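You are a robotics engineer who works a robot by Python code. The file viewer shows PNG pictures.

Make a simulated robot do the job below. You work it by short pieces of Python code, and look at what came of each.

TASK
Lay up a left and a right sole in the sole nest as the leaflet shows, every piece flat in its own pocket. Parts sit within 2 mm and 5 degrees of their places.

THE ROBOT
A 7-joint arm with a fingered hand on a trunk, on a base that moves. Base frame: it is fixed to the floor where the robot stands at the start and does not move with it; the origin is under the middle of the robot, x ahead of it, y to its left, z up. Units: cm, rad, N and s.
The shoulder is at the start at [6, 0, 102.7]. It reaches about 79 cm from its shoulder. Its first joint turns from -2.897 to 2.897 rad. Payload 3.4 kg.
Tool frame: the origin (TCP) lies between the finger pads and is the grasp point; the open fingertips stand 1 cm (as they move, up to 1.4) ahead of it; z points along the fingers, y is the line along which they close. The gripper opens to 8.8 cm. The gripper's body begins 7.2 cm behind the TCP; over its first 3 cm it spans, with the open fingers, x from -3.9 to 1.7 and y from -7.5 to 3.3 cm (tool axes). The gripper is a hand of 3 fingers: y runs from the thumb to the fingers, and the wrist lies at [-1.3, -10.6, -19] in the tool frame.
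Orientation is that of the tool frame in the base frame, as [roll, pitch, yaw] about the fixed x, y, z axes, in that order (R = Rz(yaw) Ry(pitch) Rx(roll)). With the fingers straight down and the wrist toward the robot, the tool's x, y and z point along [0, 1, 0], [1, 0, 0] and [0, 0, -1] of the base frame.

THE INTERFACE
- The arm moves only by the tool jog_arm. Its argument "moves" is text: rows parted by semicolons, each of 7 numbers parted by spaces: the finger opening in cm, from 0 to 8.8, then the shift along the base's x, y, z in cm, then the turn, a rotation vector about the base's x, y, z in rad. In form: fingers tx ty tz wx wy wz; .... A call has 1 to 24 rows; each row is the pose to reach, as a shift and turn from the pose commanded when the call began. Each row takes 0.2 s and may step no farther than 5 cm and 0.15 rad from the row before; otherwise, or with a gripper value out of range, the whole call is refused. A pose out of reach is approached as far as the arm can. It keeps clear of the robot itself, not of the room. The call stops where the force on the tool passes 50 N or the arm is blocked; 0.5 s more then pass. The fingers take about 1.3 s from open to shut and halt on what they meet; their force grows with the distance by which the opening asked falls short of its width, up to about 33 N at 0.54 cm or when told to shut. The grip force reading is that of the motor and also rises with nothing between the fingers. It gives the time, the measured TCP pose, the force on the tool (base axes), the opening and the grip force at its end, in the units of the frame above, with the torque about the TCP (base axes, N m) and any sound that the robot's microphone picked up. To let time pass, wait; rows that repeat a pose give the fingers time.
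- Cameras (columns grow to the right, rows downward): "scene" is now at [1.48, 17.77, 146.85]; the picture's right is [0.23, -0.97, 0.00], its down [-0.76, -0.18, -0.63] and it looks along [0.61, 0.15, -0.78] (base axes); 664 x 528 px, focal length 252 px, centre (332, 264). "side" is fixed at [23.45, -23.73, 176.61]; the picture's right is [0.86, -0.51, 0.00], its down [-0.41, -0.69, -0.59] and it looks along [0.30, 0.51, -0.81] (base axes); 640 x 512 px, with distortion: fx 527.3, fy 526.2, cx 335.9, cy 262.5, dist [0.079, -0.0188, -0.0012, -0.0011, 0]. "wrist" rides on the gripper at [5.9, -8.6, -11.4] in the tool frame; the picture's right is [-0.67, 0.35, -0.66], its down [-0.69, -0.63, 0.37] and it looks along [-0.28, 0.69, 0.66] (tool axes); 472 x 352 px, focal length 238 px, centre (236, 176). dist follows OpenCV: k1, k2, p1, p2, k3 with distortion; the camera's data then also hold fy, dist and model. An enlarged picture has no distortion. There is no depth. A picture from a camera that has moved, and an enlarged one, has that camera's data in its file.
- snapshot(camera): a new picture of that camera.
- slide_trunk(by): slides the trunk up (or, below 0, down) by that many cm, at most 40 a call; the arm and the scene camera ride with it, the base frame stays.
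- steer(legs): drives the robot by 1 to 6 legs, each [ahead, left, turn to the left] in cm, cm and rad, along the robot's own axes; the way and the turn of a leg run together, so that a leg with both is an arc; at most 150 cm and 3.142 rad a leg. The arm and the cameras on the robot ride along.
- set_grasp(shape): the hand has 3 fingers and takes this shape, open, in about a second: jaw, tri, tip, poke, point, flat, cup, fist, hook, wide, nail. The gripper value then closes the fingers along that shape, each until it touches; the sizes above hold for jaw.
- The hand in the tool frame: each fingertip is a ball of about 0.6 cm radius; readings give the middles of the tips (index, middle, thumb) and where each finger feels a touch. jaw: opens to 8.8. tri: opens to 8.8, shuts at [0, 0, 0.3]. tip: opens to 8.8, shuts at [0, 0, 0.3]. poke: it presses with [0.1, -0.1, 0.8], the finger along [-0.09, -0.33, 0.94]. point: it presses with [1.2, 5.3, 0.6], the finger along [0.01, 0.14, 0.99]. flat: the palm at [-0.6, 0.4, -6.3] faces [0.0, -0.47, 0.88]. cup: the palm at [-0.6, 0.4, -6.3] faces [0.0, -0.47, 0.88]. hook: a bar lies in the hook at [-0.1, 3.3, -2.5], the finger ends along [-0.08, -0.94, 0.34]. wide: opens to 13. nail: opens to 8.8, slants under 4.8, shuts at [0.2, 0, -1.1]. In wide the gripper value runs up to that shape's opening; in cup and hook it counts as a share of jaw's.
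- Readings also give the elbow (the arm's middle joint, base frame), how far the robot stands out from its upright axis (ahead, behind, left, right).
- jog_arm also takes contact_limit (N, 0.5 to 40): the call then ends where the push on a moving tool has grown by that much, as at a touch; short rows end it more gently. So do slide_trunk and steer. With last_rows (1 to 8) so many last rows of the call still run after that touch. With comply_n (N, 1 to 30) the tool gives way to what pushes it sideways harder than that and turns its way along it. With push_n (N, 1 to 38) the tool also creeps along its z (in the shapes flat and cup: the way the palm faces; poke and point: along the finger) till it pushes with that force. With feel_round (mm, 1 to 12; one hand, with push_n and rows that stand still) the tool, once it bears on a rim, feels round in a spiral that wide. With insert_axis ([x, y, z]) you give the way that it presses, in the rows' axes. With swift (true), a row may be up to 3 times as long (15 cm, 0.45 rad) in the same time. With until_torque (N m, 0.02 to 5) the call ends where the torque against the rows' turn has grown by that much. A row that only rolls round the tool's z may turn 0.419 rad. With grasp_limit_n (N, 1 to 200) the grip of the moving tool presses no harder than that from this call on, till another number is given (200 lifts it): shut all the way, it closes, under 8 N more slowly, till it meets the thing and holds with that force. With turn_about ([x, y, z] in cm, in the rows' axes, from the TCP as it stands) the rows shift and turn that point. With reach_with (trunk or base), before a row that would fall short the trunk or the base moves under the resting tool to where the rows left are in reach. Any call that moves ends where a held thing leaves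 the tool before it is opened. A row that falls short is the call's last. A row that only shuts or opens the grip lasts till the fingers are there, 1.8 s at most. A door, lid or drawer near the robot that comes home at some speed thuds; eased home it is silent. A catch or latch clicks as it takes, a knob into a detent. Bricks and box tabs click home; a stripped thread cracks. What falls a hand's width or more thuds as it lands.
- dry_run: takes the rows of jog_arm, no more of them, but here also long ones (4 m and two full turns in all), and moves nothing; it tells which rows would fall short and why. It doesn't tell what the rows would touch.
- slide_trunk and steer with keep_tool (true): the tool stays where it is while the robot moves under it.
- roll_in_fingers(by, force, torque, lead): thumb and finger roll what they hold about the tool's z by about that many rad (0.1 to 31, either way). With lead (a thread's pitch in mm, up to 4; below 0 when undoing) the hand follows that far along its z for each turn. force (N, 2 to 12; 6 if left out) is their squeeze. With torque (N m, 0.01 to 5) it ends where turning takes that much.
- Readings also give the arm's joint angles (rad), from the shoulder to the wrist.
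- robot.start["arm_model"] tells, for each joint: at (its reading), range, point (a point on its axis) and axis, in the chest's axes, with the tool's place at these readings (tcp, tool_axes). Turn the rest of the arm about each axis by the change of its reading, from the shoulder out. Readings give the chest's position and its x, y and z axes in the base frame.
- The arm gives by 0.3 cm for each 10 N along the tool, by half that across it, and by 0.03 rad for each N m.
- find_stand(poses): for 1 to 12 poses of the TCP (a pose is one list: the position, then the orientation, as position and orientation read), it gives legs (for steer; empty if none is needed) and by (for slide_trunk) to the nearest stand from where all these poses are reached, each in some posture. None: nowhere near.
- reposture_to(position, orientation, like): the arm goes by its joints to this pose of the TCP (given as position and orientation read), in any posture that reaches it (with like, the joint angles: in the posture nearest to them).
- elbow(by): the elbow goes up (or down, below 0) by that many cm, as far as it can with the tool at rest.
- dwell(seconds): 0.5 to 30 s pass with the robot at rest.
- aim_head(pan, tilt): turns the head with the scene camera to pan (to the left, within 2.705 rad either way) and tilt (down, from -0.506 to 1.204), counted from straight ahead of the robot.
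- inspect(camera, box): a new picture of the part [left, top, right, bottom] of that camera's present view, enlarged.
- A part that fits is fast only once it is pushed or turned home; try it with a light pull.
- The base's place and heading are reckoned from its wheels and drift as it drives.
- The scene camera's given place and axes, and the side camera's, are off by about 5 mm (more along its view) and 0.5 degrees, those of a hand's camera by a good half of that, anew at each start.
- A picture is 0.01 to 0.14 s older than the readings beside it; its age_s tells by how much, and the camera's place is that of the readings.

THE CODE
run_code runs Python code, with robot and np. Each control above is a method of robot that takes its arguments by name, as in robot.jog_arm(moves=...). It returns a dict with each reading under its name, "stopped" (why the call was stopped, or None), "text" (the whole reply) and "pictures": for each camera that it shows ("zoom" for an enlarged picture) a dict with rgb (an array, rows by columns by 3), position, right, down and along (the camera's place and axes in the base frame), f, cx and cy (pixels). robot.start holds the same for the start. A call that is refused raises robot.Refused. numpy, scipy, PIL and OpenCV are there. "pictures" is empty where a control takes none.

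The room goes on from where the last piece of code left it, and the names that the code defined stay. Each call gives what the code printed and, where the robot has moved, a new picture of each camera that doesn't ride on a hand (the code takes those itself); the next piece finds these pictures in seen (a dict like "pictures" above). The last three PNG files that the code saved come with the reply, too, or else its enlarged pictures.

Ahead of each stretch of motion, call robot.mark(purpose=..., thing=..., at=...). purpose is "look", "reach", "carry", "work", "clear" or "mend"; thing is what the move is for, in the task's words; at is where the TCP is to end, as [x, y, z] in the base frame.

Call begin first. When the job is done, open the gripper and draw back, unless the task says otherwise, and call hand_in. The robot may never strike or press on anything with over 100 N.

Request:
begin()

```text
The code runs in /workdir/runs/start0.
time_s: 0.0
position: [20.95, 37.43, 111.16]
orientation: [3.141, 0.002, 1.57]
force: [-0.4, -0.1, 0.0]
ft_torque: [0.02, 0.04, -0.03]
finger_gap: 8.73
grasp_force: 0.0
shape: jaw
fingertips: [[0.54, 4.94, 0.2], [-0.94, 5.02, 0.28], [0.02, -4.99, 0.08]]
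joint angles: [-1.497, 0.065, -0.052, 1.562, -0.642, 1.45, 1.504]
elbow: [6.45, 5.03, 128.48]
trunk travel left (down, up): [-50.0, 9.0]
robot x, y, heading: [0.45, -0.02, -0.004]
stands out: [27.3, 24.5, 45.2, 23.6]
chest position: [-0.03, 0.25, 102.72]
chest axes: [[1.0, 0.0, 0.0008], [0.0, 1.0, -0.0011], [-0.0008, 0.0011, 1.0]]
head pan, tilt: [0.236, 0.894]
at 0 s; pictures: scene, side
```

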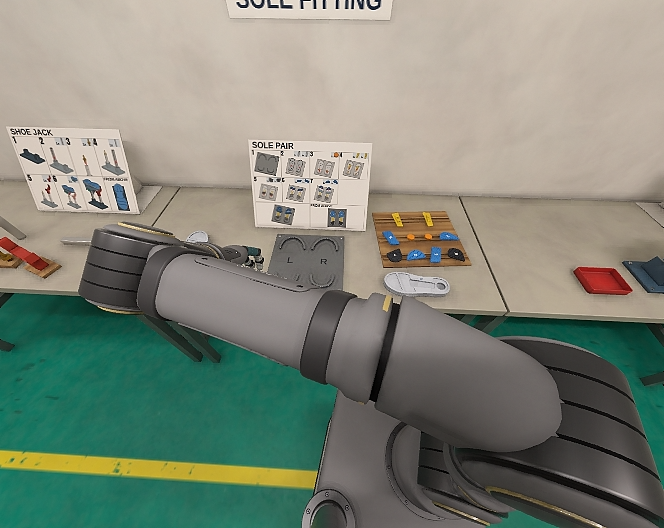

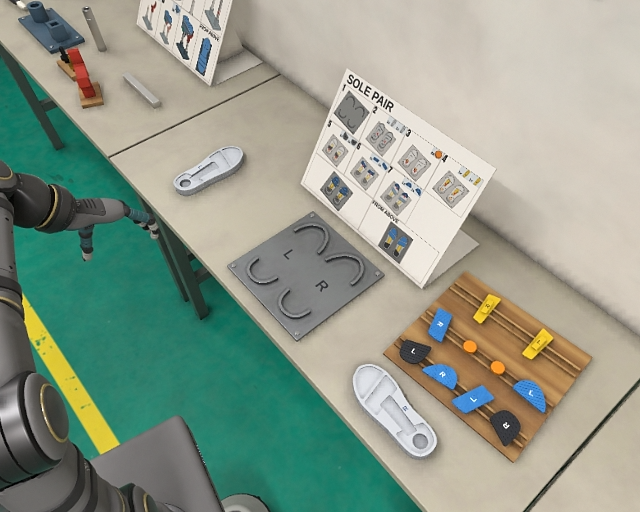

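```python
from PIL import Image
import json
print({k:v for k,v in robot.start.items() if k not in('pictures','text')})
def save(p,name):
    Image.fromarray(p['rgb']).save(name)
    print(name,p['rgb'].shape,{k:(np.round(v,4).tolist() if not isinstance(v,str) else v) for k,v in p.items() if k!='rgb'})
r=robot.inspect(camera='scene',box=[240,135,380,235]); save(r['pictures']['zoom'],'a.png')
r=robot.inspect(camera='side',box=[295,60,505,295]); save(r['pictures']['zoom'],'b.png')
r=robot.inspect(camera='side',box=[340,260,600,470]); save(r['pictures']['zoom'],'c.png')
```

```text
{'stopped': None, 'time_s': 0.0, 'position': [20.95, 37.43, 111.16], 'orientation': [3.141, 0.002, 1.57], 'force': [-0.4, -0.1, 0.0], 'ft_torque': [0.02, 0.04, -0.03], 'finger_gap': 8.73, 'grasp_force': 0.0, 'shape': 'jaw', 'fingertips': [[0.54, 4.94, 0.2], [-0.94, 5.02, 0.28], [0.02, -4.99, 0.08]], 'joint angles': [-1.497, 0.065, -0.052, 1.562, -0.642, 1.45, 1.504], 'elbow': [6.45, 5.03, 128.48], 'trunk travel left (down, up)': [-50.0, 9.0], 'robot x, y, heading': [0.45, -0.02, -0.004], 'stands out': [27.3, 24.5, 45.2, 23.6], 'chest position': [-0.03, 0.25, 102.72], 'chest axes': [[1.0, 0.0, 0.0008], [0.0, 1.0, -0.0011], [-0.0008, 0.0011, 1.0]], 'head pan, tilt': [0.236, 0.894], 'arm_model': {'at': [-1.49802, 0.0651, -0.05219, 1.56259, -0.64193, 1.45037, 1.50517], 'range': [[-2.86234, 2.86234], [-1.46608, 2.05949], [-2.56563, 2.56563], [0.03491, 2.56563], [-2.86234, 2.86234], [-2.00713, 2.00713], [-3.00197, 3.00197]], 'point': [[6.07, -0.09, -15.32], [6.08, -0.11, 0.03], [6.13, 0.39, 7.83], [6.65, 4.94, 25.8], [7.9, 14.98, 28.66], [10.53, 35.91, 27.48], [14.74, 35.91, 21.89]], 'axis': [[-0.0008, 0.0011, -1.0], [-0.9974, 0.0726, 0.0009], [0.0055, 0.0638, 0.9979], [-0.9922, 0.1244, -0.0024], [0.1243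, 0.9907, -0.0558], [-0.7975, 0.0663, -0.5997], [0.6011, 0.0008, -0.7992]], 'slides': [False, False, False, False, False, False, False], 'tcp': [21.1, 37.19, 8.49], 'tool_axes': [[0.0, 1.0, 0.001], [1.0, 0.0, -0.0009], [-0.0009, 0.001, -1.0]]}}
a.png (528, 664, 3) {'position': [1.48, 17.77, 146.85], 'right': [0.2328, -0.9725, 0.0012], 'down': [-0.757, -0.182, -0.6276], 'along': [0.6106, 0.1452, -0.7786], 'f': 1197.7, 'cx': 436.3, 'cy': 638.7, 'age_s': 0.042}
b.png (512, 640, 3) {'position': [23.45, -23.73, 176.61], 'right': [0.8595, -0.5112, 0.0], 'down': [-0.4117, -0.6923, -0.5927], 'along': [0.3029, 0.5094, -0.8055], 'f': 1159.5, 'cx': 180.1, 'cy': 440.4, 'age_s': 0.054}
c.png (512, 640, 3) {'position': [23.45, -23.73, 176.61], 'right': [0.8595, -0.5112, 0.0], 'down': [-0.4117, -0.6923, -0.5927], 'along': [0.3029, 0.5094, -0.8055], 'f': 1295.5, 'cx': -4.3, 'cy': 6.1, 'age_s': 0.054}
at 0 s; pictures: a.png, b.png, c.png
```

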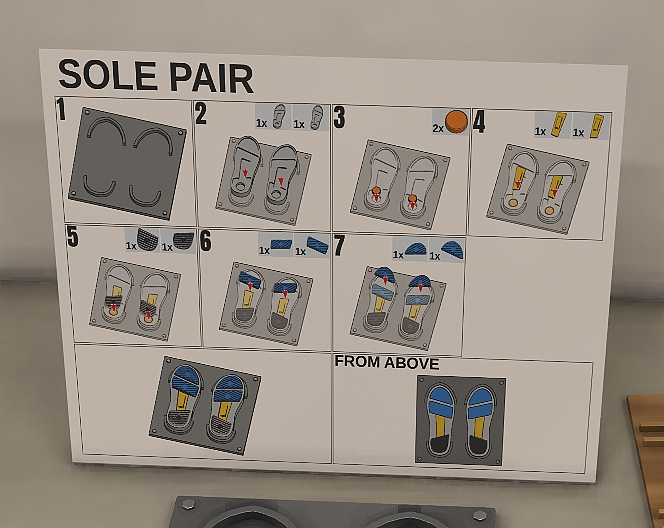

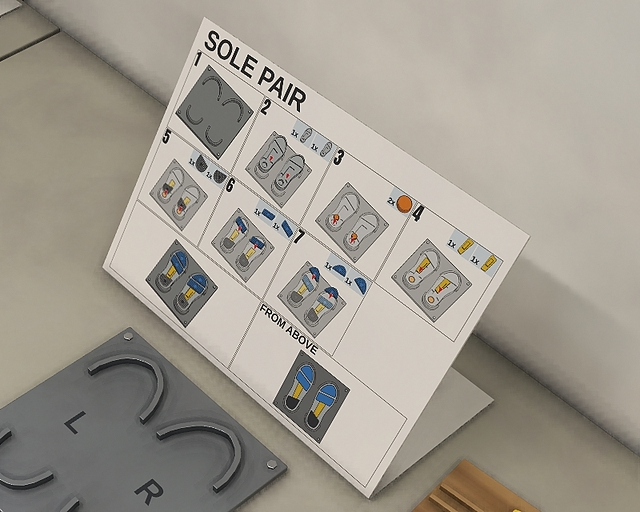

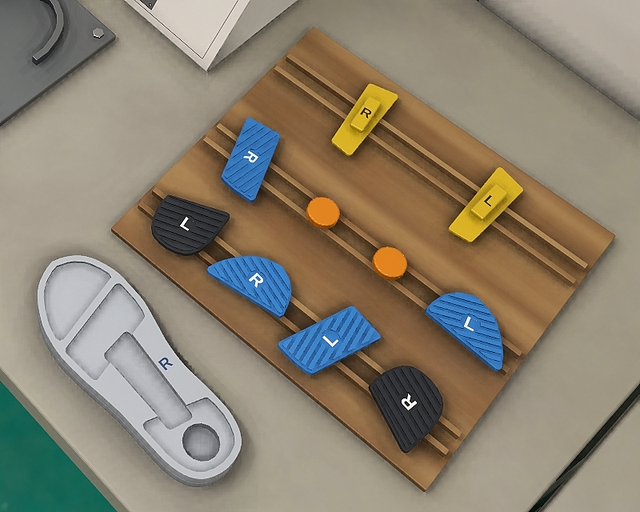

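```python
r=robot.inspect(camera='scene',box=[275,150,335,195]); save(r['pictures']['zoom'],'a.png')
r=robot.inspect(camera='scene',box=[315,150,375,195]); save(r['pictures']['zoom'],'b.png')
r=robot.inspect(camera='scene',box=[250,178,350,230]); save(r['pictures']['zoom'],'c.png')
```

```text
a.png (528, 664, 3) {'position': [1.48, 17.77, 146.85], 'right': [0.2328, -0.9725, 0.0012], 'down': [-0.757, -0.182, -0.6276], 'along': [0.6106, 0.1452, -0.7786], 'f': 2794.6, 'cx': 630.8, 'cy': 1276.6, 'age_s': 0.042}
b.png (528, 664, 3) {'position': [1.48, 17.77, 146.85], 'right': [0.2328, -0.9725, 0.0012], 'down': [-0.757, -0.182, -0.6276], 'along': [0.6106, 0.1452, -0.7786], 'f': 2794.6, 'cx': 188.1, 'cy': 1276.6, 'age_s': 0.042}
c.png (528, 664, 3) {'position': [1.48, 17.77, 146.85], 'right': [0.2328, -0.9725, 0.0012], 'down': [-0.757, -0.182, -0.6276], 'along': [0.6106, 0.1452, -0.7786], 'f': 1676.7, 'cx': 544.5, 'cy': 662.4, 'age_s': 0.042}
at 0 s; pictures: a.png, b.png, c.png
```

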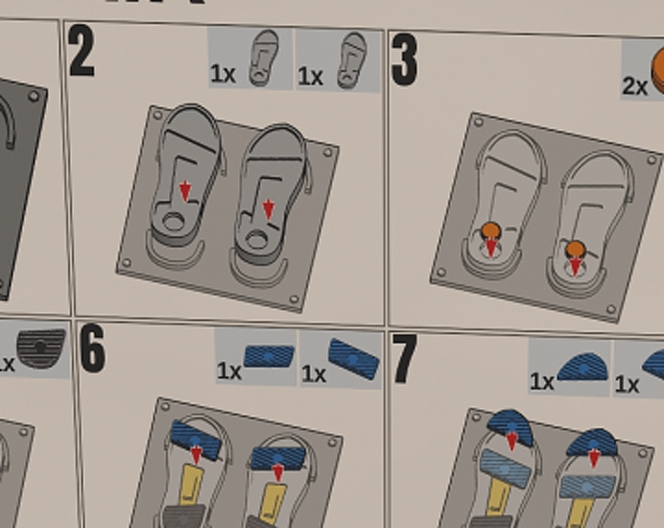

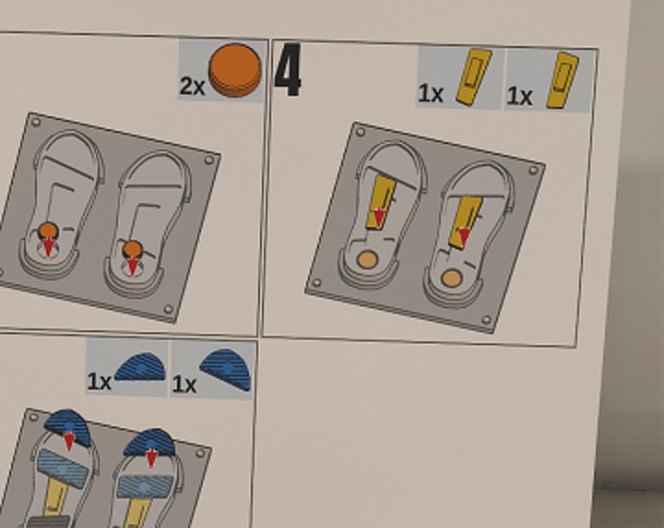

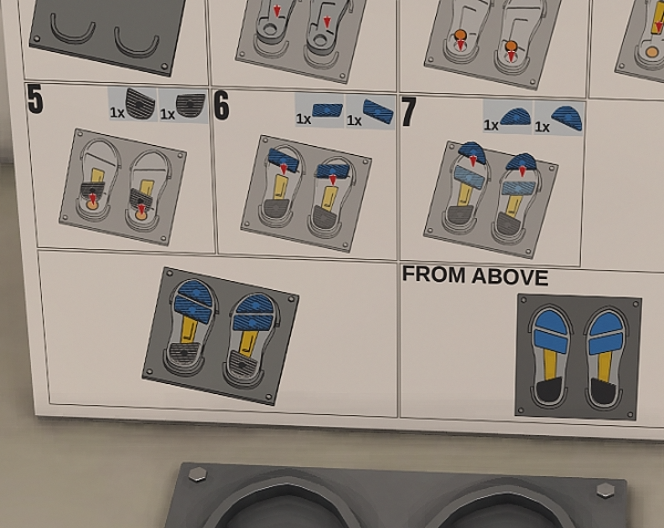

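```python
r=robot.inspect(camera='side',box=[220,205,395,345]); save(r['pictures']['zoom'],'a.png')
r=robot.inspect(camera='side',box=[160,130,265,214]); save(r['pictures']['zoom'],'b.png')
r=robot.inspect(camera='side',box=[330,358,460,462]); save(r['pictures']['zoom'],'c.png')
```

```text
a.png (512, 640, 3) {'position': [23.45, -23.73, 176.61], 'right': [0.8595, -0.5112, 0.0], 'down': [-0.4117, -0.6923, -0.5927], 'along': [0.3029, 0.5094, -0.8055], 'f': 1927.4, 'cx': 422.8, 'cy': 210.2, 'age_s': 0.054}
b.png (512, 640, 3) {'position': [23.45, -23.73, 176.61], 'right': [0.8595, -0.5112, 0.0], 'down': [-0.4117, -0.6923, -0.5927], 'along': [0.3029, 0.5094, -0.8055], 'f': 3223.0, 'cx': 1066.9, 'cy': 805.6, 'age_s': 0.054}
c.png (512, 640, 3) {'position': [23.45, -23.73, 176.61], 'right': [0.8595, -0.5112, 0.0], 'down': [-0.4117, -0.6923, -0.5927], 'along': [0.3029, 0.5094, -0.8055], 'f': 2610.3, 'cx': 29.0, 'cy': -469.9, 'age_s': 0.054}
at 0 s; pictures: a.png, b.png, c.png
```

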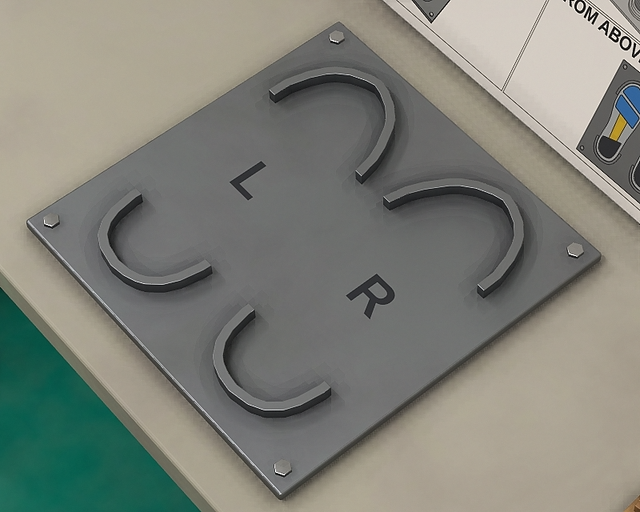

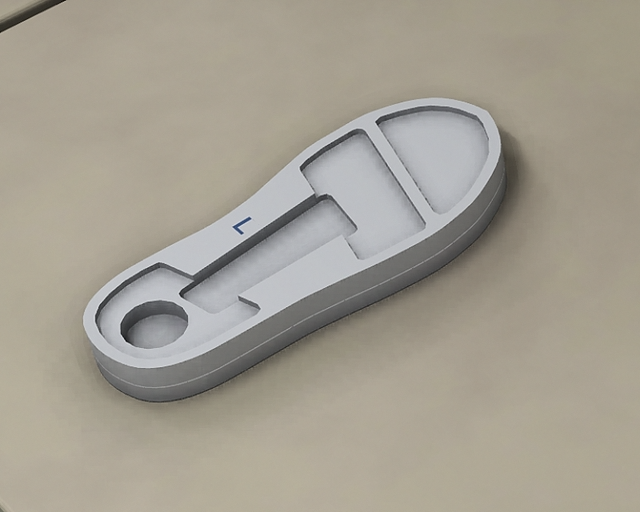

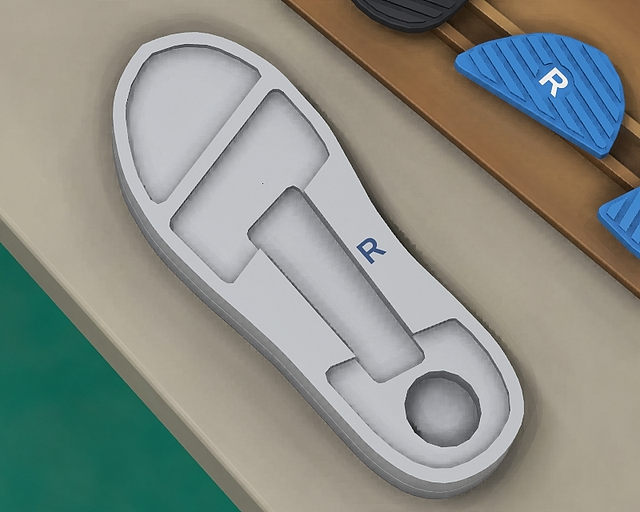

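```python
import pickle, cv2
Z={}
def zoom(cam,box,name,out=None):
    r=robot.inspect(camera=cam,box=box); p=r['pictures']['zoom']; Z[name]=p
    if out: Image.fromarray(p['rgb']).save(out)
    return p
zoom('scene',[262,225,352,297],'sc_nest','a.png')
zoom('scene',[365,205,480,300],'sc_board','b.png')
zoom('scene',[165,215,275,275],'sc_L','c.png')
zoom('side',[220,205,395,345],'sd_nest')
zoom('side',[160,130,265,214],'sd_L')
zoom('side',[330,358,460,462],'sd_R')
zoom('side',[340,260,600,470],'sd_board')
print(robot.start['text'])
for k,v in robot.start['pictures'].items(): print(k,{a:b for a,b in v.items() if a!='rgb'})
print(Z['sc_nest']['f'],Z['sc_nest']['cx'],Z['sc_nest']['cy'])
```

```text
time_s: 0.0
position: [20.95, 37.43, 111.16]
orientation: [3.141, 0.002, 1.57]
force: [-0.4, -0.1, 0.0]
ft_torque: [0.02, 0.04, -0.03]
finger_gap: 8.73
grasp_force: 0.0
shape: jaw
fingertips: [[0.54, 4.94, 0.2], [-0.94, 5.02, 0.28], [0.02, -4.99, 0.08]]
joint angles: [-1.497, 0.065, -0.052, 1.562, -0.642, 1.45, 1.504]
elbow: [6.45, 5.03, 128.48]
trunk travel left (down, up): [-50.0, 9.0]
robot x, y, heading: [0.45, -0.02, -0.004]
stands out: [27.3, 24.5, 45.2, 23.6]
chest position: [-0.03, 0.25, 102.72]
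chest axes: [[1.0, 0.0, 0.0008], [0.0, 1.0, -0.0011], [-0.0008, 0.0011, 1.0]]
head pan, tilt: [0.236, 0.894]
scene {'position': array([  1.48,  17.77, 146.85]), 'right': array([ 0.2328, -0.9725,  0.0012]), 'down': array([-0.757 , -0.182 , -0.6276]), 'along': array([ 0.6106,  0.1452, -0.7786]), 'f': 252.5, 'cx': 332.0, 'cy': 264.0, 'age_s': 0.042}
wrist {'position': array([ 12.37,  43.34, 122.35]), 'right': array([ 0.3474, -0.6704,  0.6556]), 'down': array([-0.63  , -0.6847, -0.3664]), 'along': array([ 0.6945, -0.2858, -0.6603]), 'f': 238.5, 'cx': 236.0, 'cy': 176.0, 'age_s': 0.041}
side {'position': array([ 23.45, -23.73, 176.61]), 'right': array([ 0.8595, -0.5112,  0.    ]), 'down': array([-0.4117, -0.6923, -0.5927]), 'along': array([ 0.3029,  0.5094, -0.8055]), 'f': 527.3, 'cx': 335.9, 'cy': 262.5, 'fy': 526.2, 'dist': array([ 0.079 , -0.0188, -0.0012, -0.0011,  0.    ]), 'model': 'radial', 'age_s': 0.054}
1851.8 515.3 286.0
at 0 s; pictures: a.png, b.png, c.png
```

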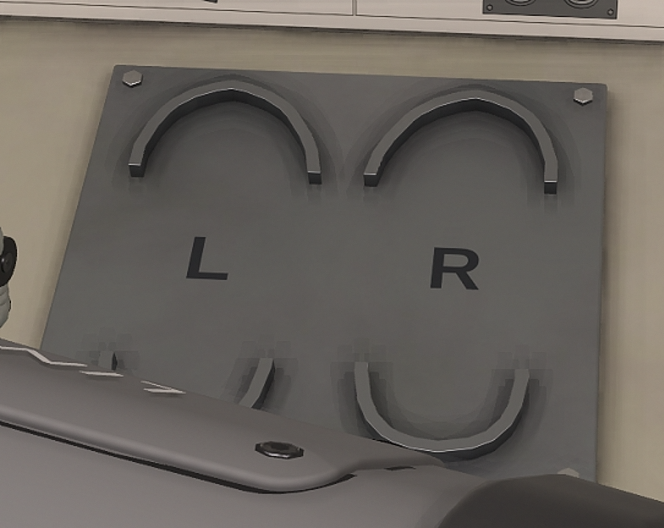

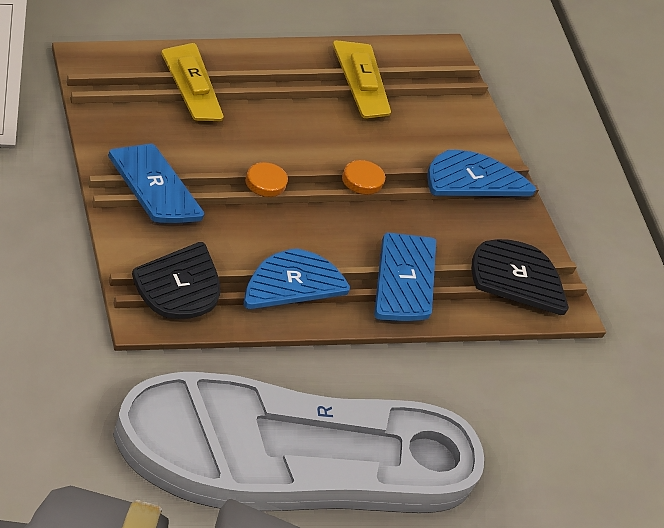

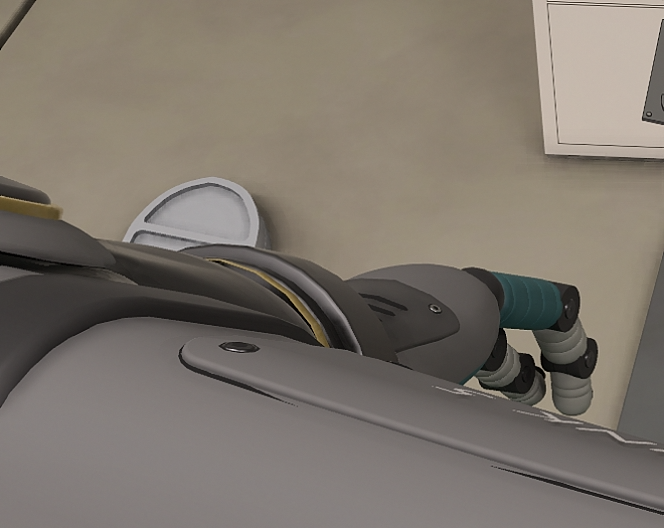

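```python
def ray(p,u,v):
    d=np.array(p['along'])+np.array(p['right'])*(u-p['cx'])/p['f']+np.array(p['down'])*(v-p['cy'])/p['f']
    return np.array(p['position'],float),d/np.linalg.norm(d)
def tri(*obs):
    A=np.zeros((3,3));b=np.zeros(3);rs=[]
    for p,u,v in obs:
        o,d=ray(p,u,v);M=np.eye(3)-np.outer(d,d);A+=M;b+=M@o;rs.append((o,d))
    X=np.linalg.solve(A,b)
    return X,[round(float(np.linalg.norm(np.cross(X-o,d))),3) for o,d in rs]
def onz(p,u,v,z):
    o,d=ray(p,u,v);return o+d*(z-o[2])/d[2]
def proj(p,X):
    d=np.asarray(X,float)-np.array(p['position']);z=d@np.array(p['along'])
    return np.stack([p['cx']+p['f']*(d@np.array(p['right']))/z,p['cy']+p['f']*(d@np.array(p['down']))/z],-1)
np.set_printoptions(precision=3,suppress=True,linewidth=160)
for n,a,b in [('boltFL',(132,77),(336,36)),('boltFR',(583,95),(575,249)),('cornFL',(115,66),(340,21)),('cornFR',(607,84),(601,257)),('Lt1',(136,166),(274,93)),('Lt2',(314,173),(361,174)),('Rt1',(371,176),(389,199)),('Rt2',(551,183),(482,288)),('Rh1',(361,363),(250,307)),('Rh2',(521,370),(326,386))]:
    print(n,tri((Z['sc_nest'],*a),(Z['sd_nest'],*b)))
for n,a,b in [('disc1',(267,176),(323,210)),('disc2',(364,174),(390,261)),('bFL',(53,43),(313,27)),('bFR',(463,35),(615,237)),('bNL',(114,346),(111,229)),('bNR',(605,333),(425,488)),('Rlet',(325,411),(166,363)),('toeR',(294,277),(256,280)),('heelL',(181,280),(185,224)),('shR',(195,72),(366,113)),('shL',(366,69),(488,201))]:
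    print(n,tri((Z['sc_board'],*a),(Z['sd_board'],*b)))
r=robot.snapshot(camera='wrist');Image.fromarray(r['pictures']['wrist']['rgb']).save('a.png')
```

```text
boltFL (array([61.781, 51.939, 80.962]), [0.013, 0.013])
boltFR (array([65.949, 29.629, 80.814]), [0.027, 0.027])
cornFL (array([62.876, 53.39 , 80.387]), [0.039, 0.039])
cornFR (array([67.192, 28.595, 80.504]), [0.127, 0.127])
Lt1 (array([55.822, 49.412, 81.333]), [0.029, 0.029])
Lt2 (array([57.454, 40.99 , 81.208]), [0.011, 0.011])
Rt1 (array([57.917, 38.318, 81.262]), [0.05, 0.05])
Rt2 (array([59.385, 29.796, 81.311]), [0.013, 0.013])
Rh1 (array([46.789, 35.458, 81.667]), [0.028, 0.028])
Rh2 (array([48.081, 28.542, 81.553]), [0.088, 0.088])
disc1 (array([71.617,  5.   , 81.655]), [0.086, 0.086])
disc2 (array([73.389, -1.212, 81.542]), [0.11, 0.11])
bFL (array([83.472, 20.476, 80.174]), [0.075, 0.075])
bFR (array([91.308, -8.659, 80.217]), [0.118, 0.118])
bNL (array([56.369, 13.051, 80.088]), [0.131, 0.131])
bNR (array([ 64.41 , -15.911,  80.091]), [0.091, 0.091])
Rlet (array([53.171,  0.988, 81.685]), [0.106, 0.106])
toeR (array([63.252,  2.962, 81.478]), [0.112, 0.112])
heelL (array([61.215,  9.74 , 81.661]), [0.106, 0.106])
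shR (array([80.638, 10.334, 81.813]), [0.111, 0.111])
shL (array([83.691, -1.274, 81.842]), [0.137, 0.137])
at 0 s; pictures: a.png
```

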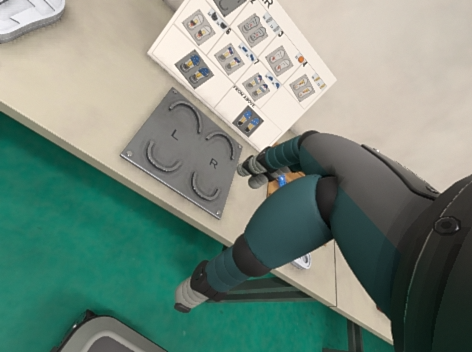

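```python
def tiles(cam,box,step,size):
    out=[]
    xs=np.arange(box[0],box[2],step[0]);ys=np.arange(box[1],box[3],step[1])
    for x in xs:
        for y in ys:
            try:
                out.append(robot.inspect(camera=cam,box=[int(x),int(y),int(x+size[0]),int(y+size[1])])['pictures']['zoom'])
            except robot.Refused as e: print(x,y,e)
    return out
def ortho(ps,c,z,w,h,s,ang=0):
    # picture up = direction ang (base), s px per cm
    if isinstance(ps,dict): ps=[ps]
    W,H=int(w*s),int(h*s)
    uu,vv=np.meshgrid(np.arange(W),np.arange(H))
    up=np.array([np.cos(ang),np.sin(ang)]);rt=np.array([np.sin(ang),-np.cos(ang)])
    XY=np.array(c[:2])+((uu-W/2)/s)[...,None]*rt-((vv-H/2)/s)[...,None]*up
    X=np.dstack([XY,np.full((H,W),z)])
    out=np.zeros((H,W,3),np.uint8);best=np.zeros((H,W))
    for p in ps:
        uv=(proj(p,X)-0.5).astype(np.float32)
        hh,ww=p['rgb'].shape[:2]
        m=np.minimum(np.minimum(uv[...,0],ww-1-uv[...,0]),np.minimum(uv[...,1],hh-1-uv[...,1]))
        im=cv2.remap(p['rgb'],uv[...,0],uv[...,1],cv2.INTER_CUBIC)
        k=m>best;out[k]=im[k];best[k]=m[k]
    return out
T0={}
T0['side']=tiles('side',[215,200,540,440],(90,70),(106,85))+tiles('side',[160,130,161,131],(90,70),(106,85))
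T0['scene']=tiles('scene',[255,200,400,250],(110,40),(110,88))+tiles('scene',[320,200,321,250],(110,40),(110,88))
T0['wrist']=tiles('wrist',[110,75,220,200],(60,48),(78,58))+tiles('wrist',[0,0,1,1],(60,48),(78,58))
a=ortho(T0['side'],[68,2],81.6,38,52,22,0.27);b=ortho(T0['scene'],[68,2],81.6,38,52,22,0.27)
Image.fromarray(a).save('a.png');Image.fromarray(b).save('b.png')
print(onz(Z['sd_L'],155,320,81.7),onz(Z['sd_L'],490,112,81.7),onz(Z['sd_L'],90,345,81.7))
```

```text
[39.584 76.765 81.7  ] [56.72  81.251 81.7  ] [36.778 76.774 81.7  ]
at 0 s; pictures: a.png, b.png
```

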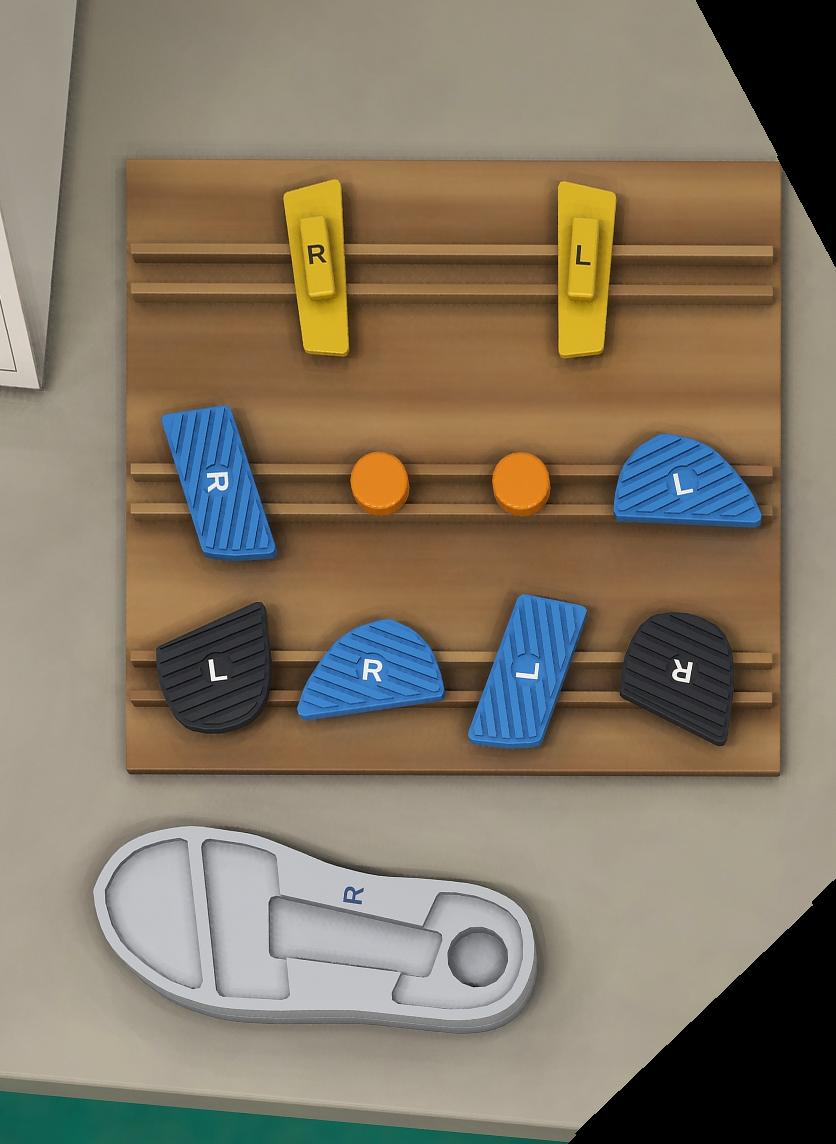

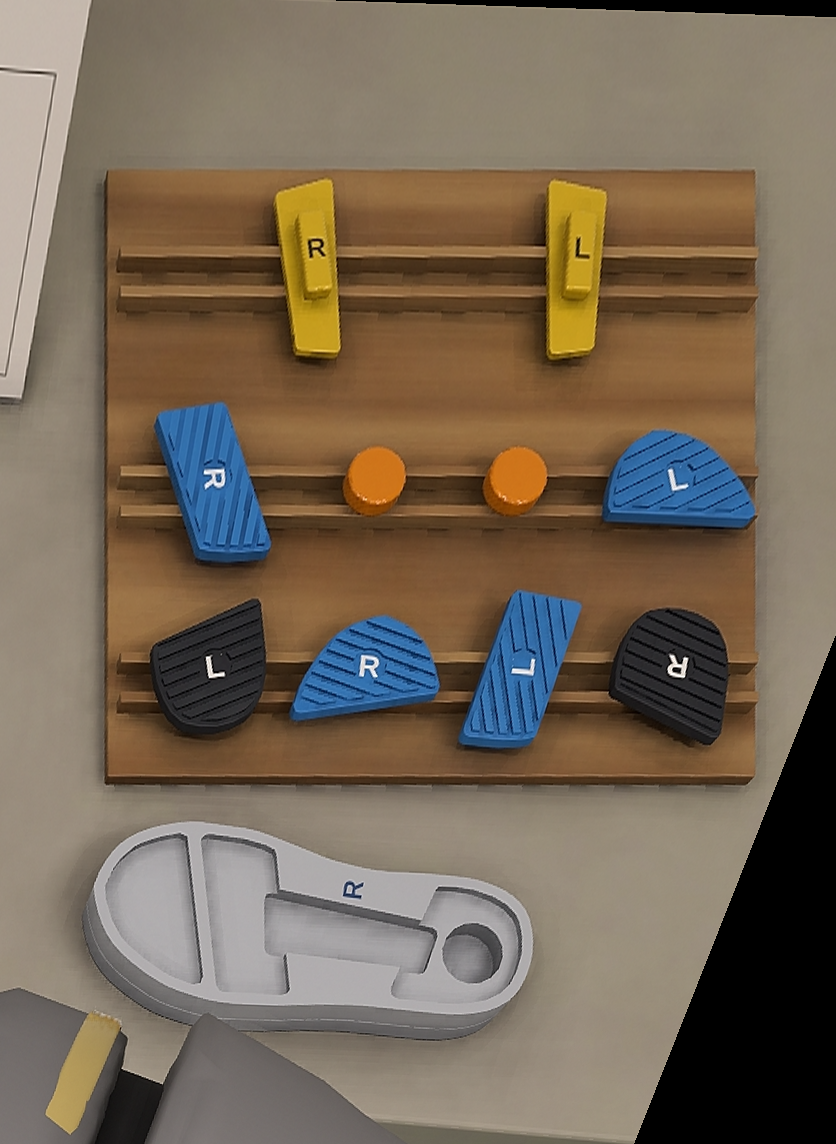

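```python
zoom('scene',[378,262,428,302],'sc_R1','a.png')
zoom('scene',[408,262,458,302],'sc_R2','b.png')
zoom('scene',[378,208,436,254],'sc_b1','c.png')
```

```text
at 0 s; pictures: a.png, b.png, c.png
```

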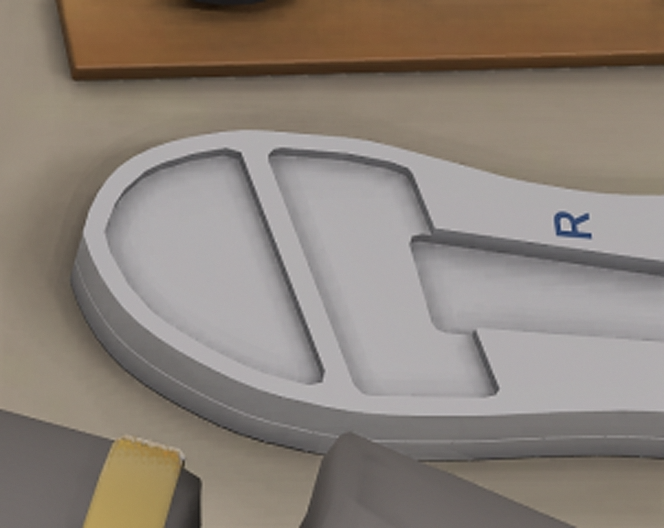

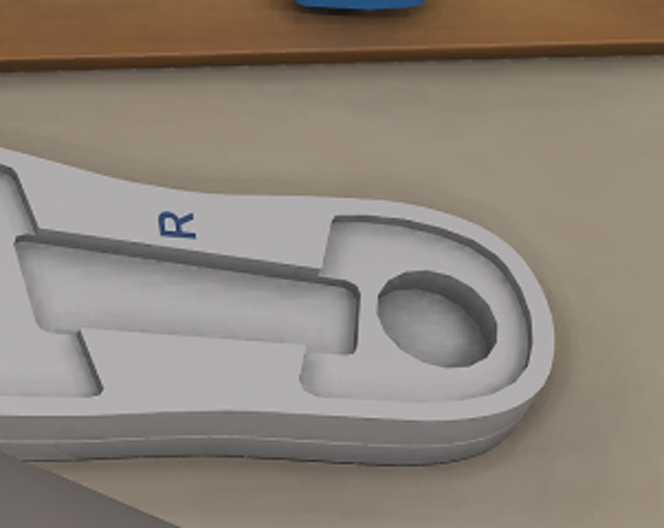

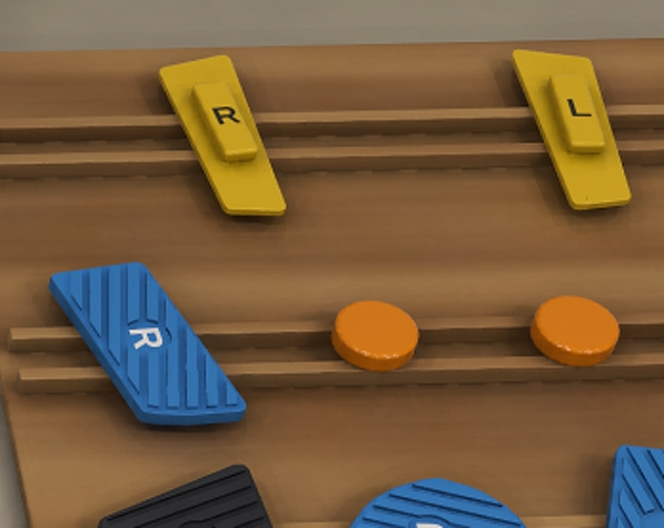

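```python
zoom('side',[60,180,170,268],'hand','a.png')
zoom('wrist',[160,130,330,320],'hand2','b.png')
zoom('side',[0,200,400,512],'base','c.png')
# table edge
for uv in [(0,35),(110,157),(250,330),(420,510)]:
    p=robot.start['pictures']['side']
    K=np.array([[p['f'],0,p['cx']],[0,p['fy'],p['cy']],[0,0,1]])
    n=cv2.undistortPoints(np.array([[uv]],float),K,p['dist'])[0,0]
    print(uv,onz(p,p['cx']+p['f']*n[0],p['cy']+p['f']*n[1],79.7))
def side_on(uv,z):
    p=robot.start['pictures']['side']
    K=np.array([[p['f'],0,p['cx']],[0,p['fy'],p['cy']],[0,0,1]])
    n=cv2.undistortPoints(np.array([[uv]],float),K,p['dist'])[0,0]
    return onz(p,p['cx']+p['f']*n[0],p['cy']+p['f']*n[1],z)
print('leg',side_on((202,318),0),side_on((57,147),0))
print('leaflet',side_on((302,184),79.7),side_on((423,287),79.7))
print('top',tri((Z['sc_nest'],515.3+(248.5-332)*1851.8/252.5,286+(140-264)*1851.8/252.5),(Z['sd_nest'],422.8+(347-335.9)*1927.4/527.3,210.2+(71-262.5)*1927.4/527.3)))
print('top',tri((Z['sc_nest'],515.3+(372.5-332)*1851.8/252.5,286+(143.5-264)*1851.8/252.5),(Z['sd_nest'],422.8+(493-335.9)*1927.4/527.3,210.2+(169-262.5)*1927.4/527.3)))
```

```text
(0, 35) [ 14.408 168.481  79.7  ]
(110, 157) [26.581 97.357 79.7  ]
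(250, 330) [35.627 31.672 79.7  ]
(420, 510) [ 45.646 -13.997  79.7  ]
leg [32.169 91.422  0.   ] [  9.788 215.982   0.   ]
leaflet [65.204 63.431 79.7  ] [72.947 21.976 79.7  ]
top (array([ 79.56 ,  65.726, 106.235]), [0.016, 0.016])
top (array([ 86.658,  24.234, 106.488]), [0.069, 0.069])
at 0 s; pictures: a.png, b.png, c.png
```

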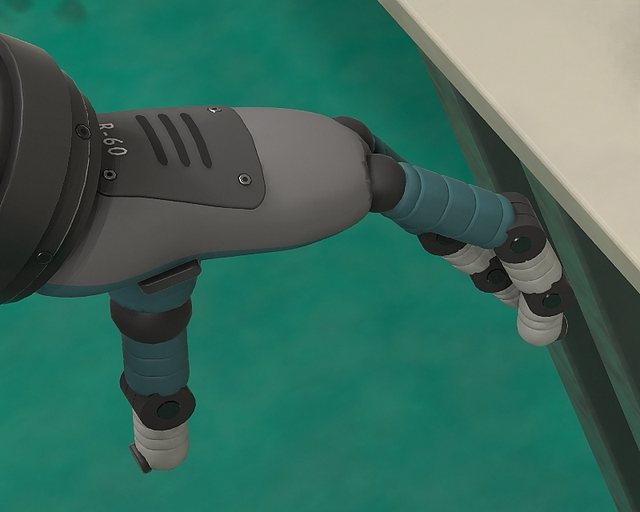

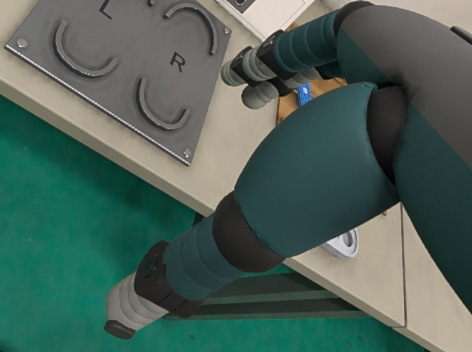

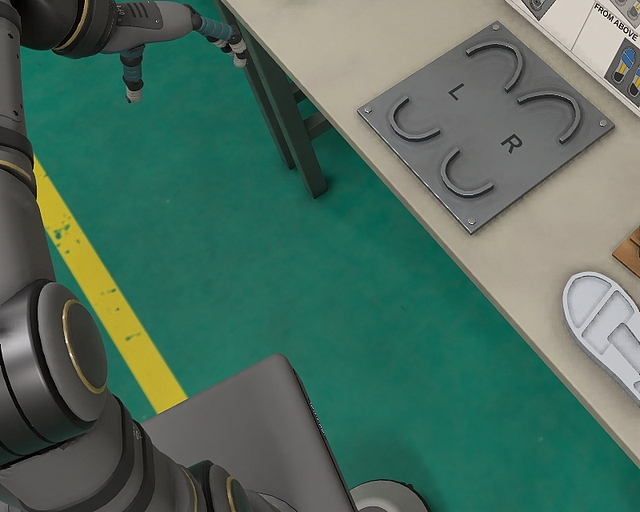

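```python
from PIL import ImageDraw
def grid(im,c,s,ang=0,step=1):
    im=Image.fromarray(im);d=ImageDraw.Draw(im,'RGBA');W,H=im.size
    for i in range(-40,41):
        x=W/2+i*s*step;y=H/2+i*s*step
        d.line([(x,0),(x,8)],fill=(255,0,0,255));d.line([(0,y),(8,y)],fill=(255,0,0,255))
    return im
def opix(u,v,c,w,h,s,ang):
    W,H=int(w*s),int(h*s)
    up=np.array([np.cos(ang),np.sin(ang)]);rt=np.array([np.sin(ang),-np.cos(ang)])
    return np.array(c[:2])+((u-W/2)/s)*rt-((v-H/2)/s)*up
cR=opix(315,930,[68,2],38,52,22,0.27);print(cR)
aR=np.radians(98)
a=ortho(T0['side'],cR,81.7,11,23,50,aR);b=ortho(T0['scene'],cR,81.7,11,23,50,aR)
Image.fromarray(np.hstack([a,b])).save('a.png')
a=ortho(T0['side'],[46.8,79],81.7,11,23,50,np.radians(10));b=ortho(T0['side'],[52,44],81.3,11,23,50,np.radians(10))
Image.fromarray(np.hstack([a,b])).save('b.png')
a=ortho(T0['side'],[53,39],81.3,27,27,40,np.radians(10));Image.fromarray(a).save('c.png')
print(tri((robot.start['pictures']['scene'],328,512),(Z['base'],390,510)))
print(tri((robot.start['pictures']['scene'],338,392),(Z['base'],282,356)))
```

```text
[51.068  2.172]
(array([ 5.502, 12.956, 45.375]), [14.328, 14.328])
(array([16.097, 20.058, 81.878]), [0.978, 0.978])
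at 0 s; pictures: a.png, b.png, c.png
```

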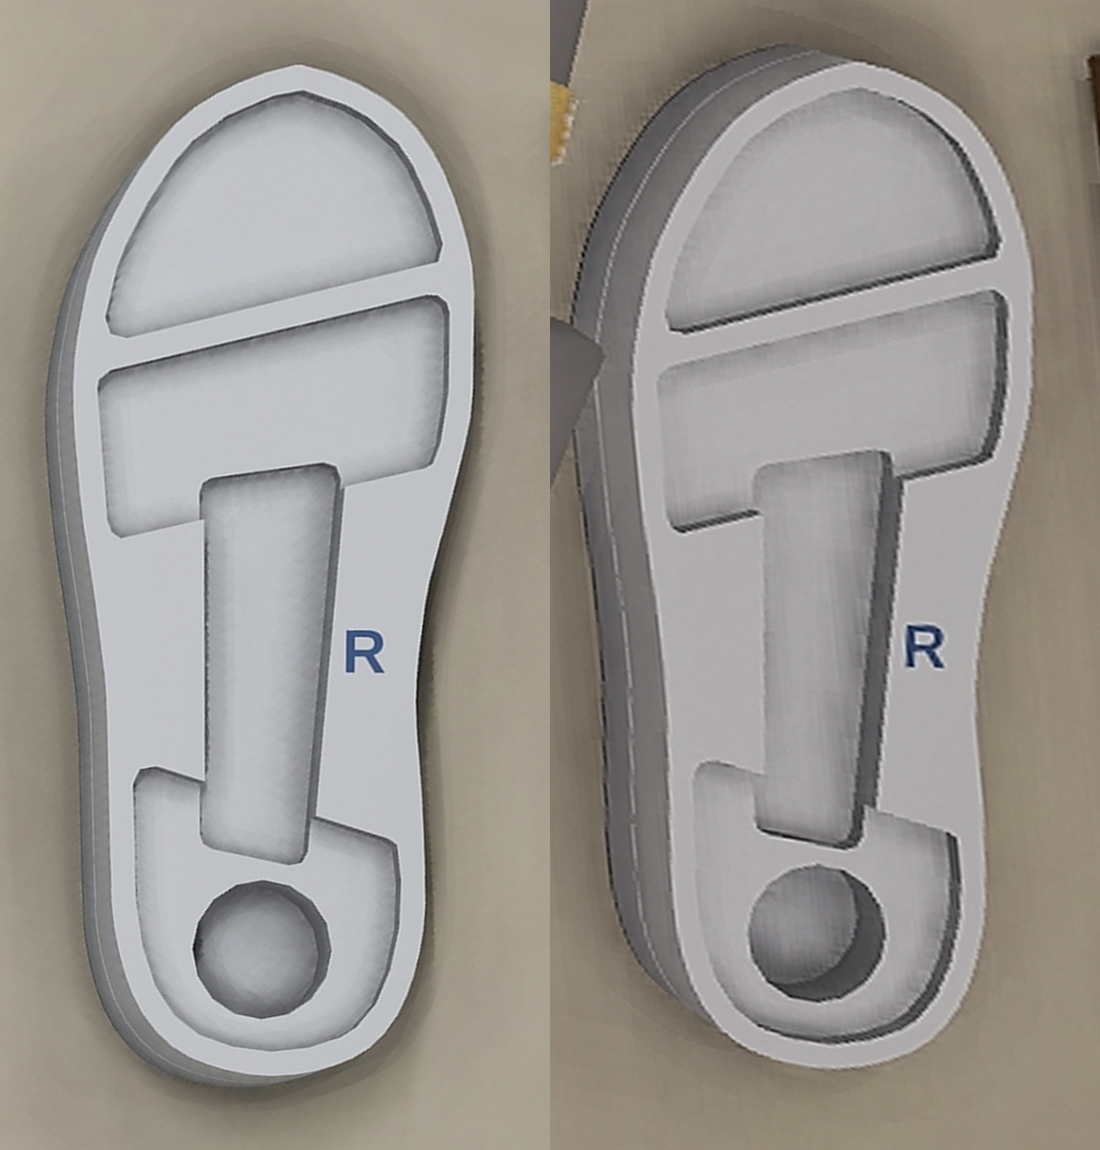

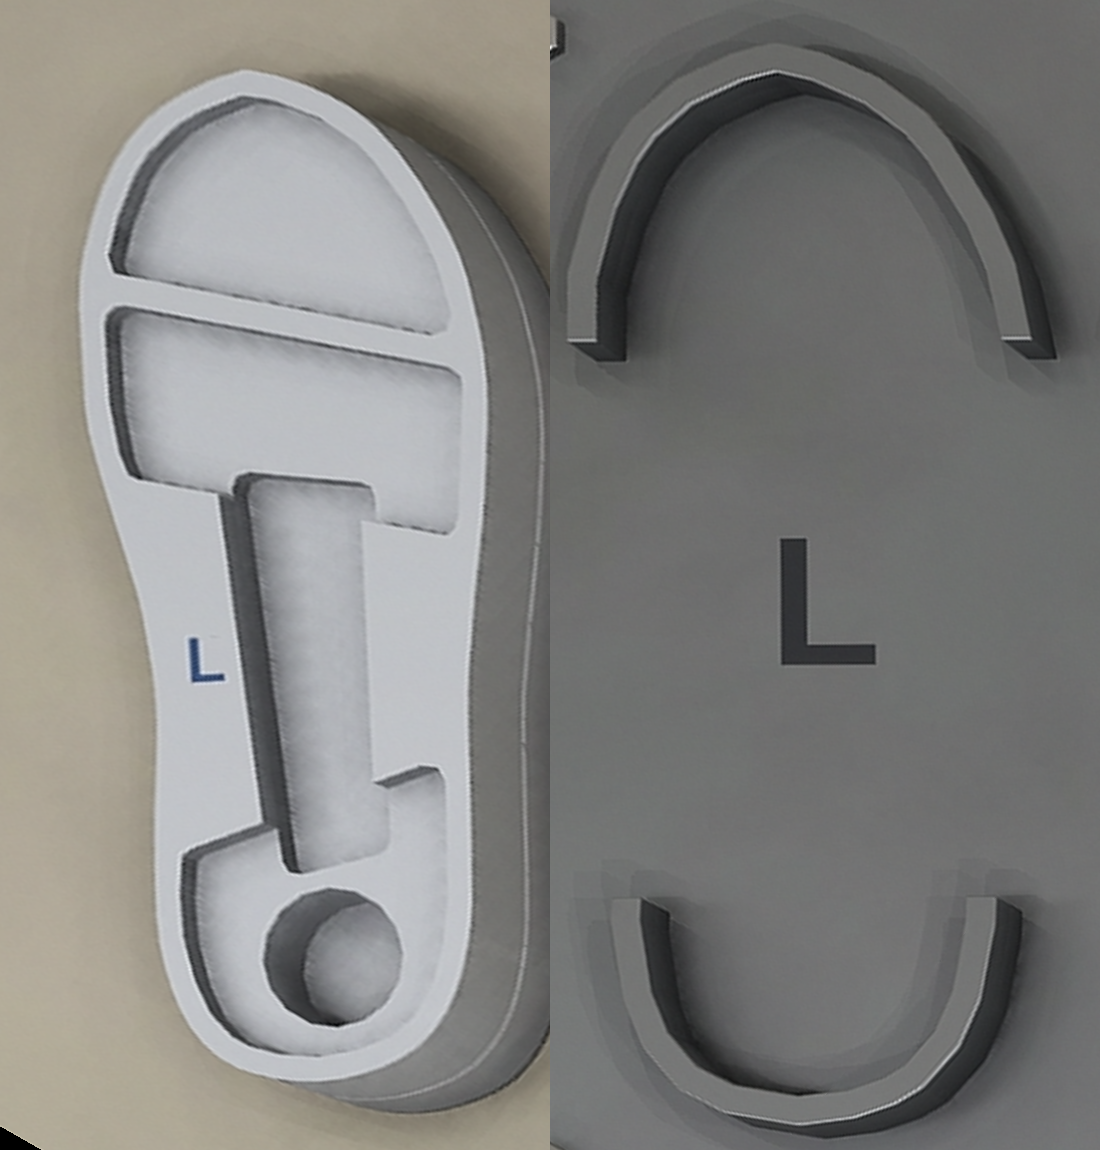

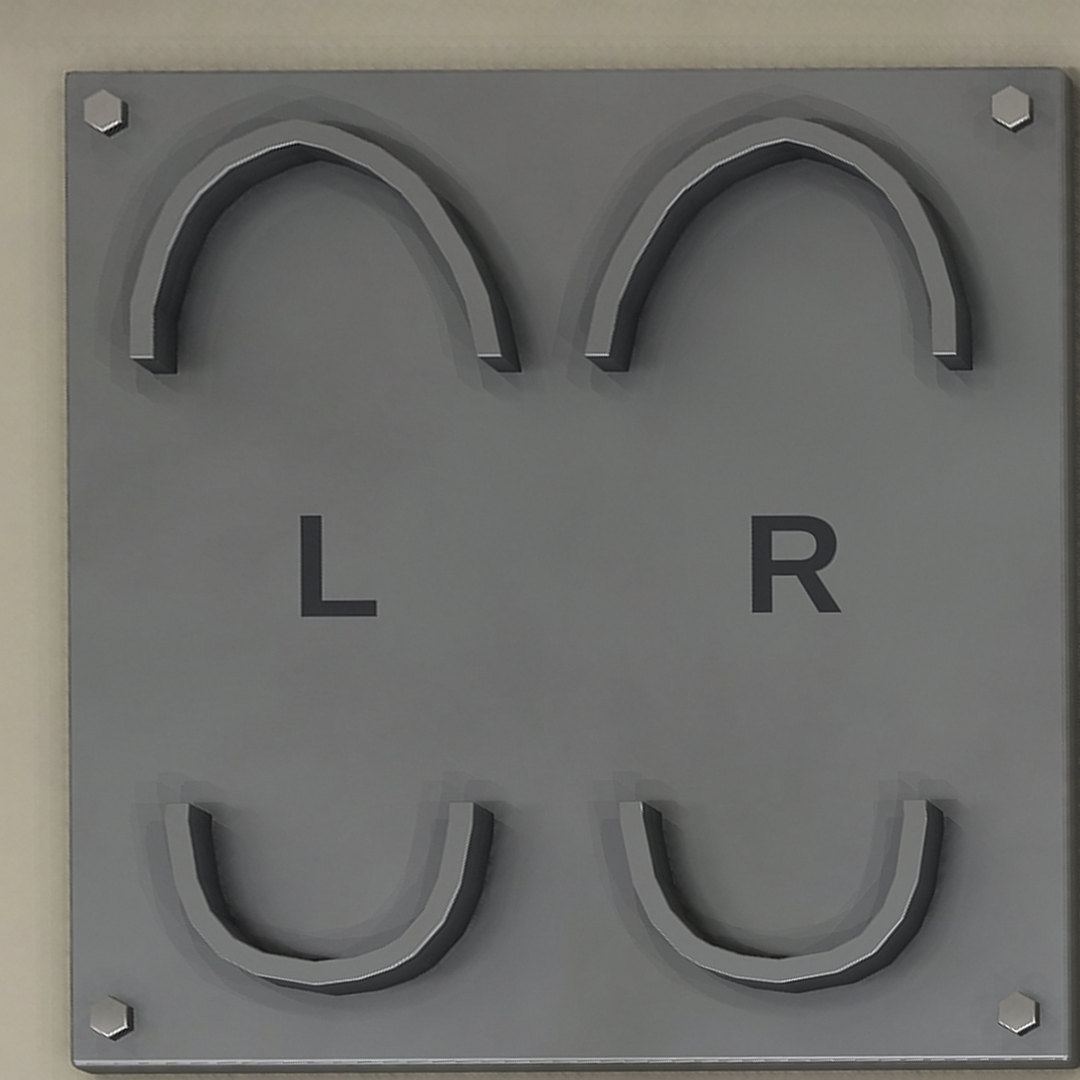

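```python
B=lambda u,v:opix(u,v,[68,2],38,52,22,0.27)
P0={'shankR':(B(317,268),15.5),'shankL':(B(585,268),15.5),'ballR':(B(218,482),-74.5),'ballL':(B(527,670),105.5),'toeL':(B(683,483),25.5),'toeR':(B(372,669),15.5),'heelL':(B(217,669),15.5),'heelR':(B(681,671),195.5),'disc1':(B(380,481),15.5),'disc2':(B(521,481),15.5)}
for k,v in P0.items(): print(k,v)
def sheet(ps,names,z,s=50,w=9,h=9):
    return np.hstack([ortho(ps,P0[n][0],z,w,h,s,np.radians(P0[n][1])) for n in names])
a=np.vstack([sheet(T0['side'],['toeL','ballL','heelL'],81.6),sheet(T0['side'],['toeR','ballR','heelR'],81.6)])
Image.fromarray(a).save('a.png')
a=np.vstack([sheet(T0['side'],['shankL','shankR','disc1'],81.3),sheet(T0['scene'],['shankL','shankR','disc1'],81.3)])
Image.fromarray(a).save('b.png')
```

```text
shankR (array([80.093, 10.11 ]), 15.5)
shankL (array([83.342, -1.63 ]), 15.5)
ballR (array([69.518, 11.853]), -74.5)
ballL (array([65.028, -3.963]), 105.5)
toeL (array([75.112, -8.53 ]), 25.5)
toeR (array([63.193,  2.839]), 15.5)
heelL (array([61.314,  9.629]), 15.5)
heelR (array([ 66.852, -10.722]), 195.5)
disc1 (array([71.526,  4.768]), 15.5)
disc2 (array([73.235, -1.409]), 15.5)
at 0 s; pictures: a.png, b.png
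```

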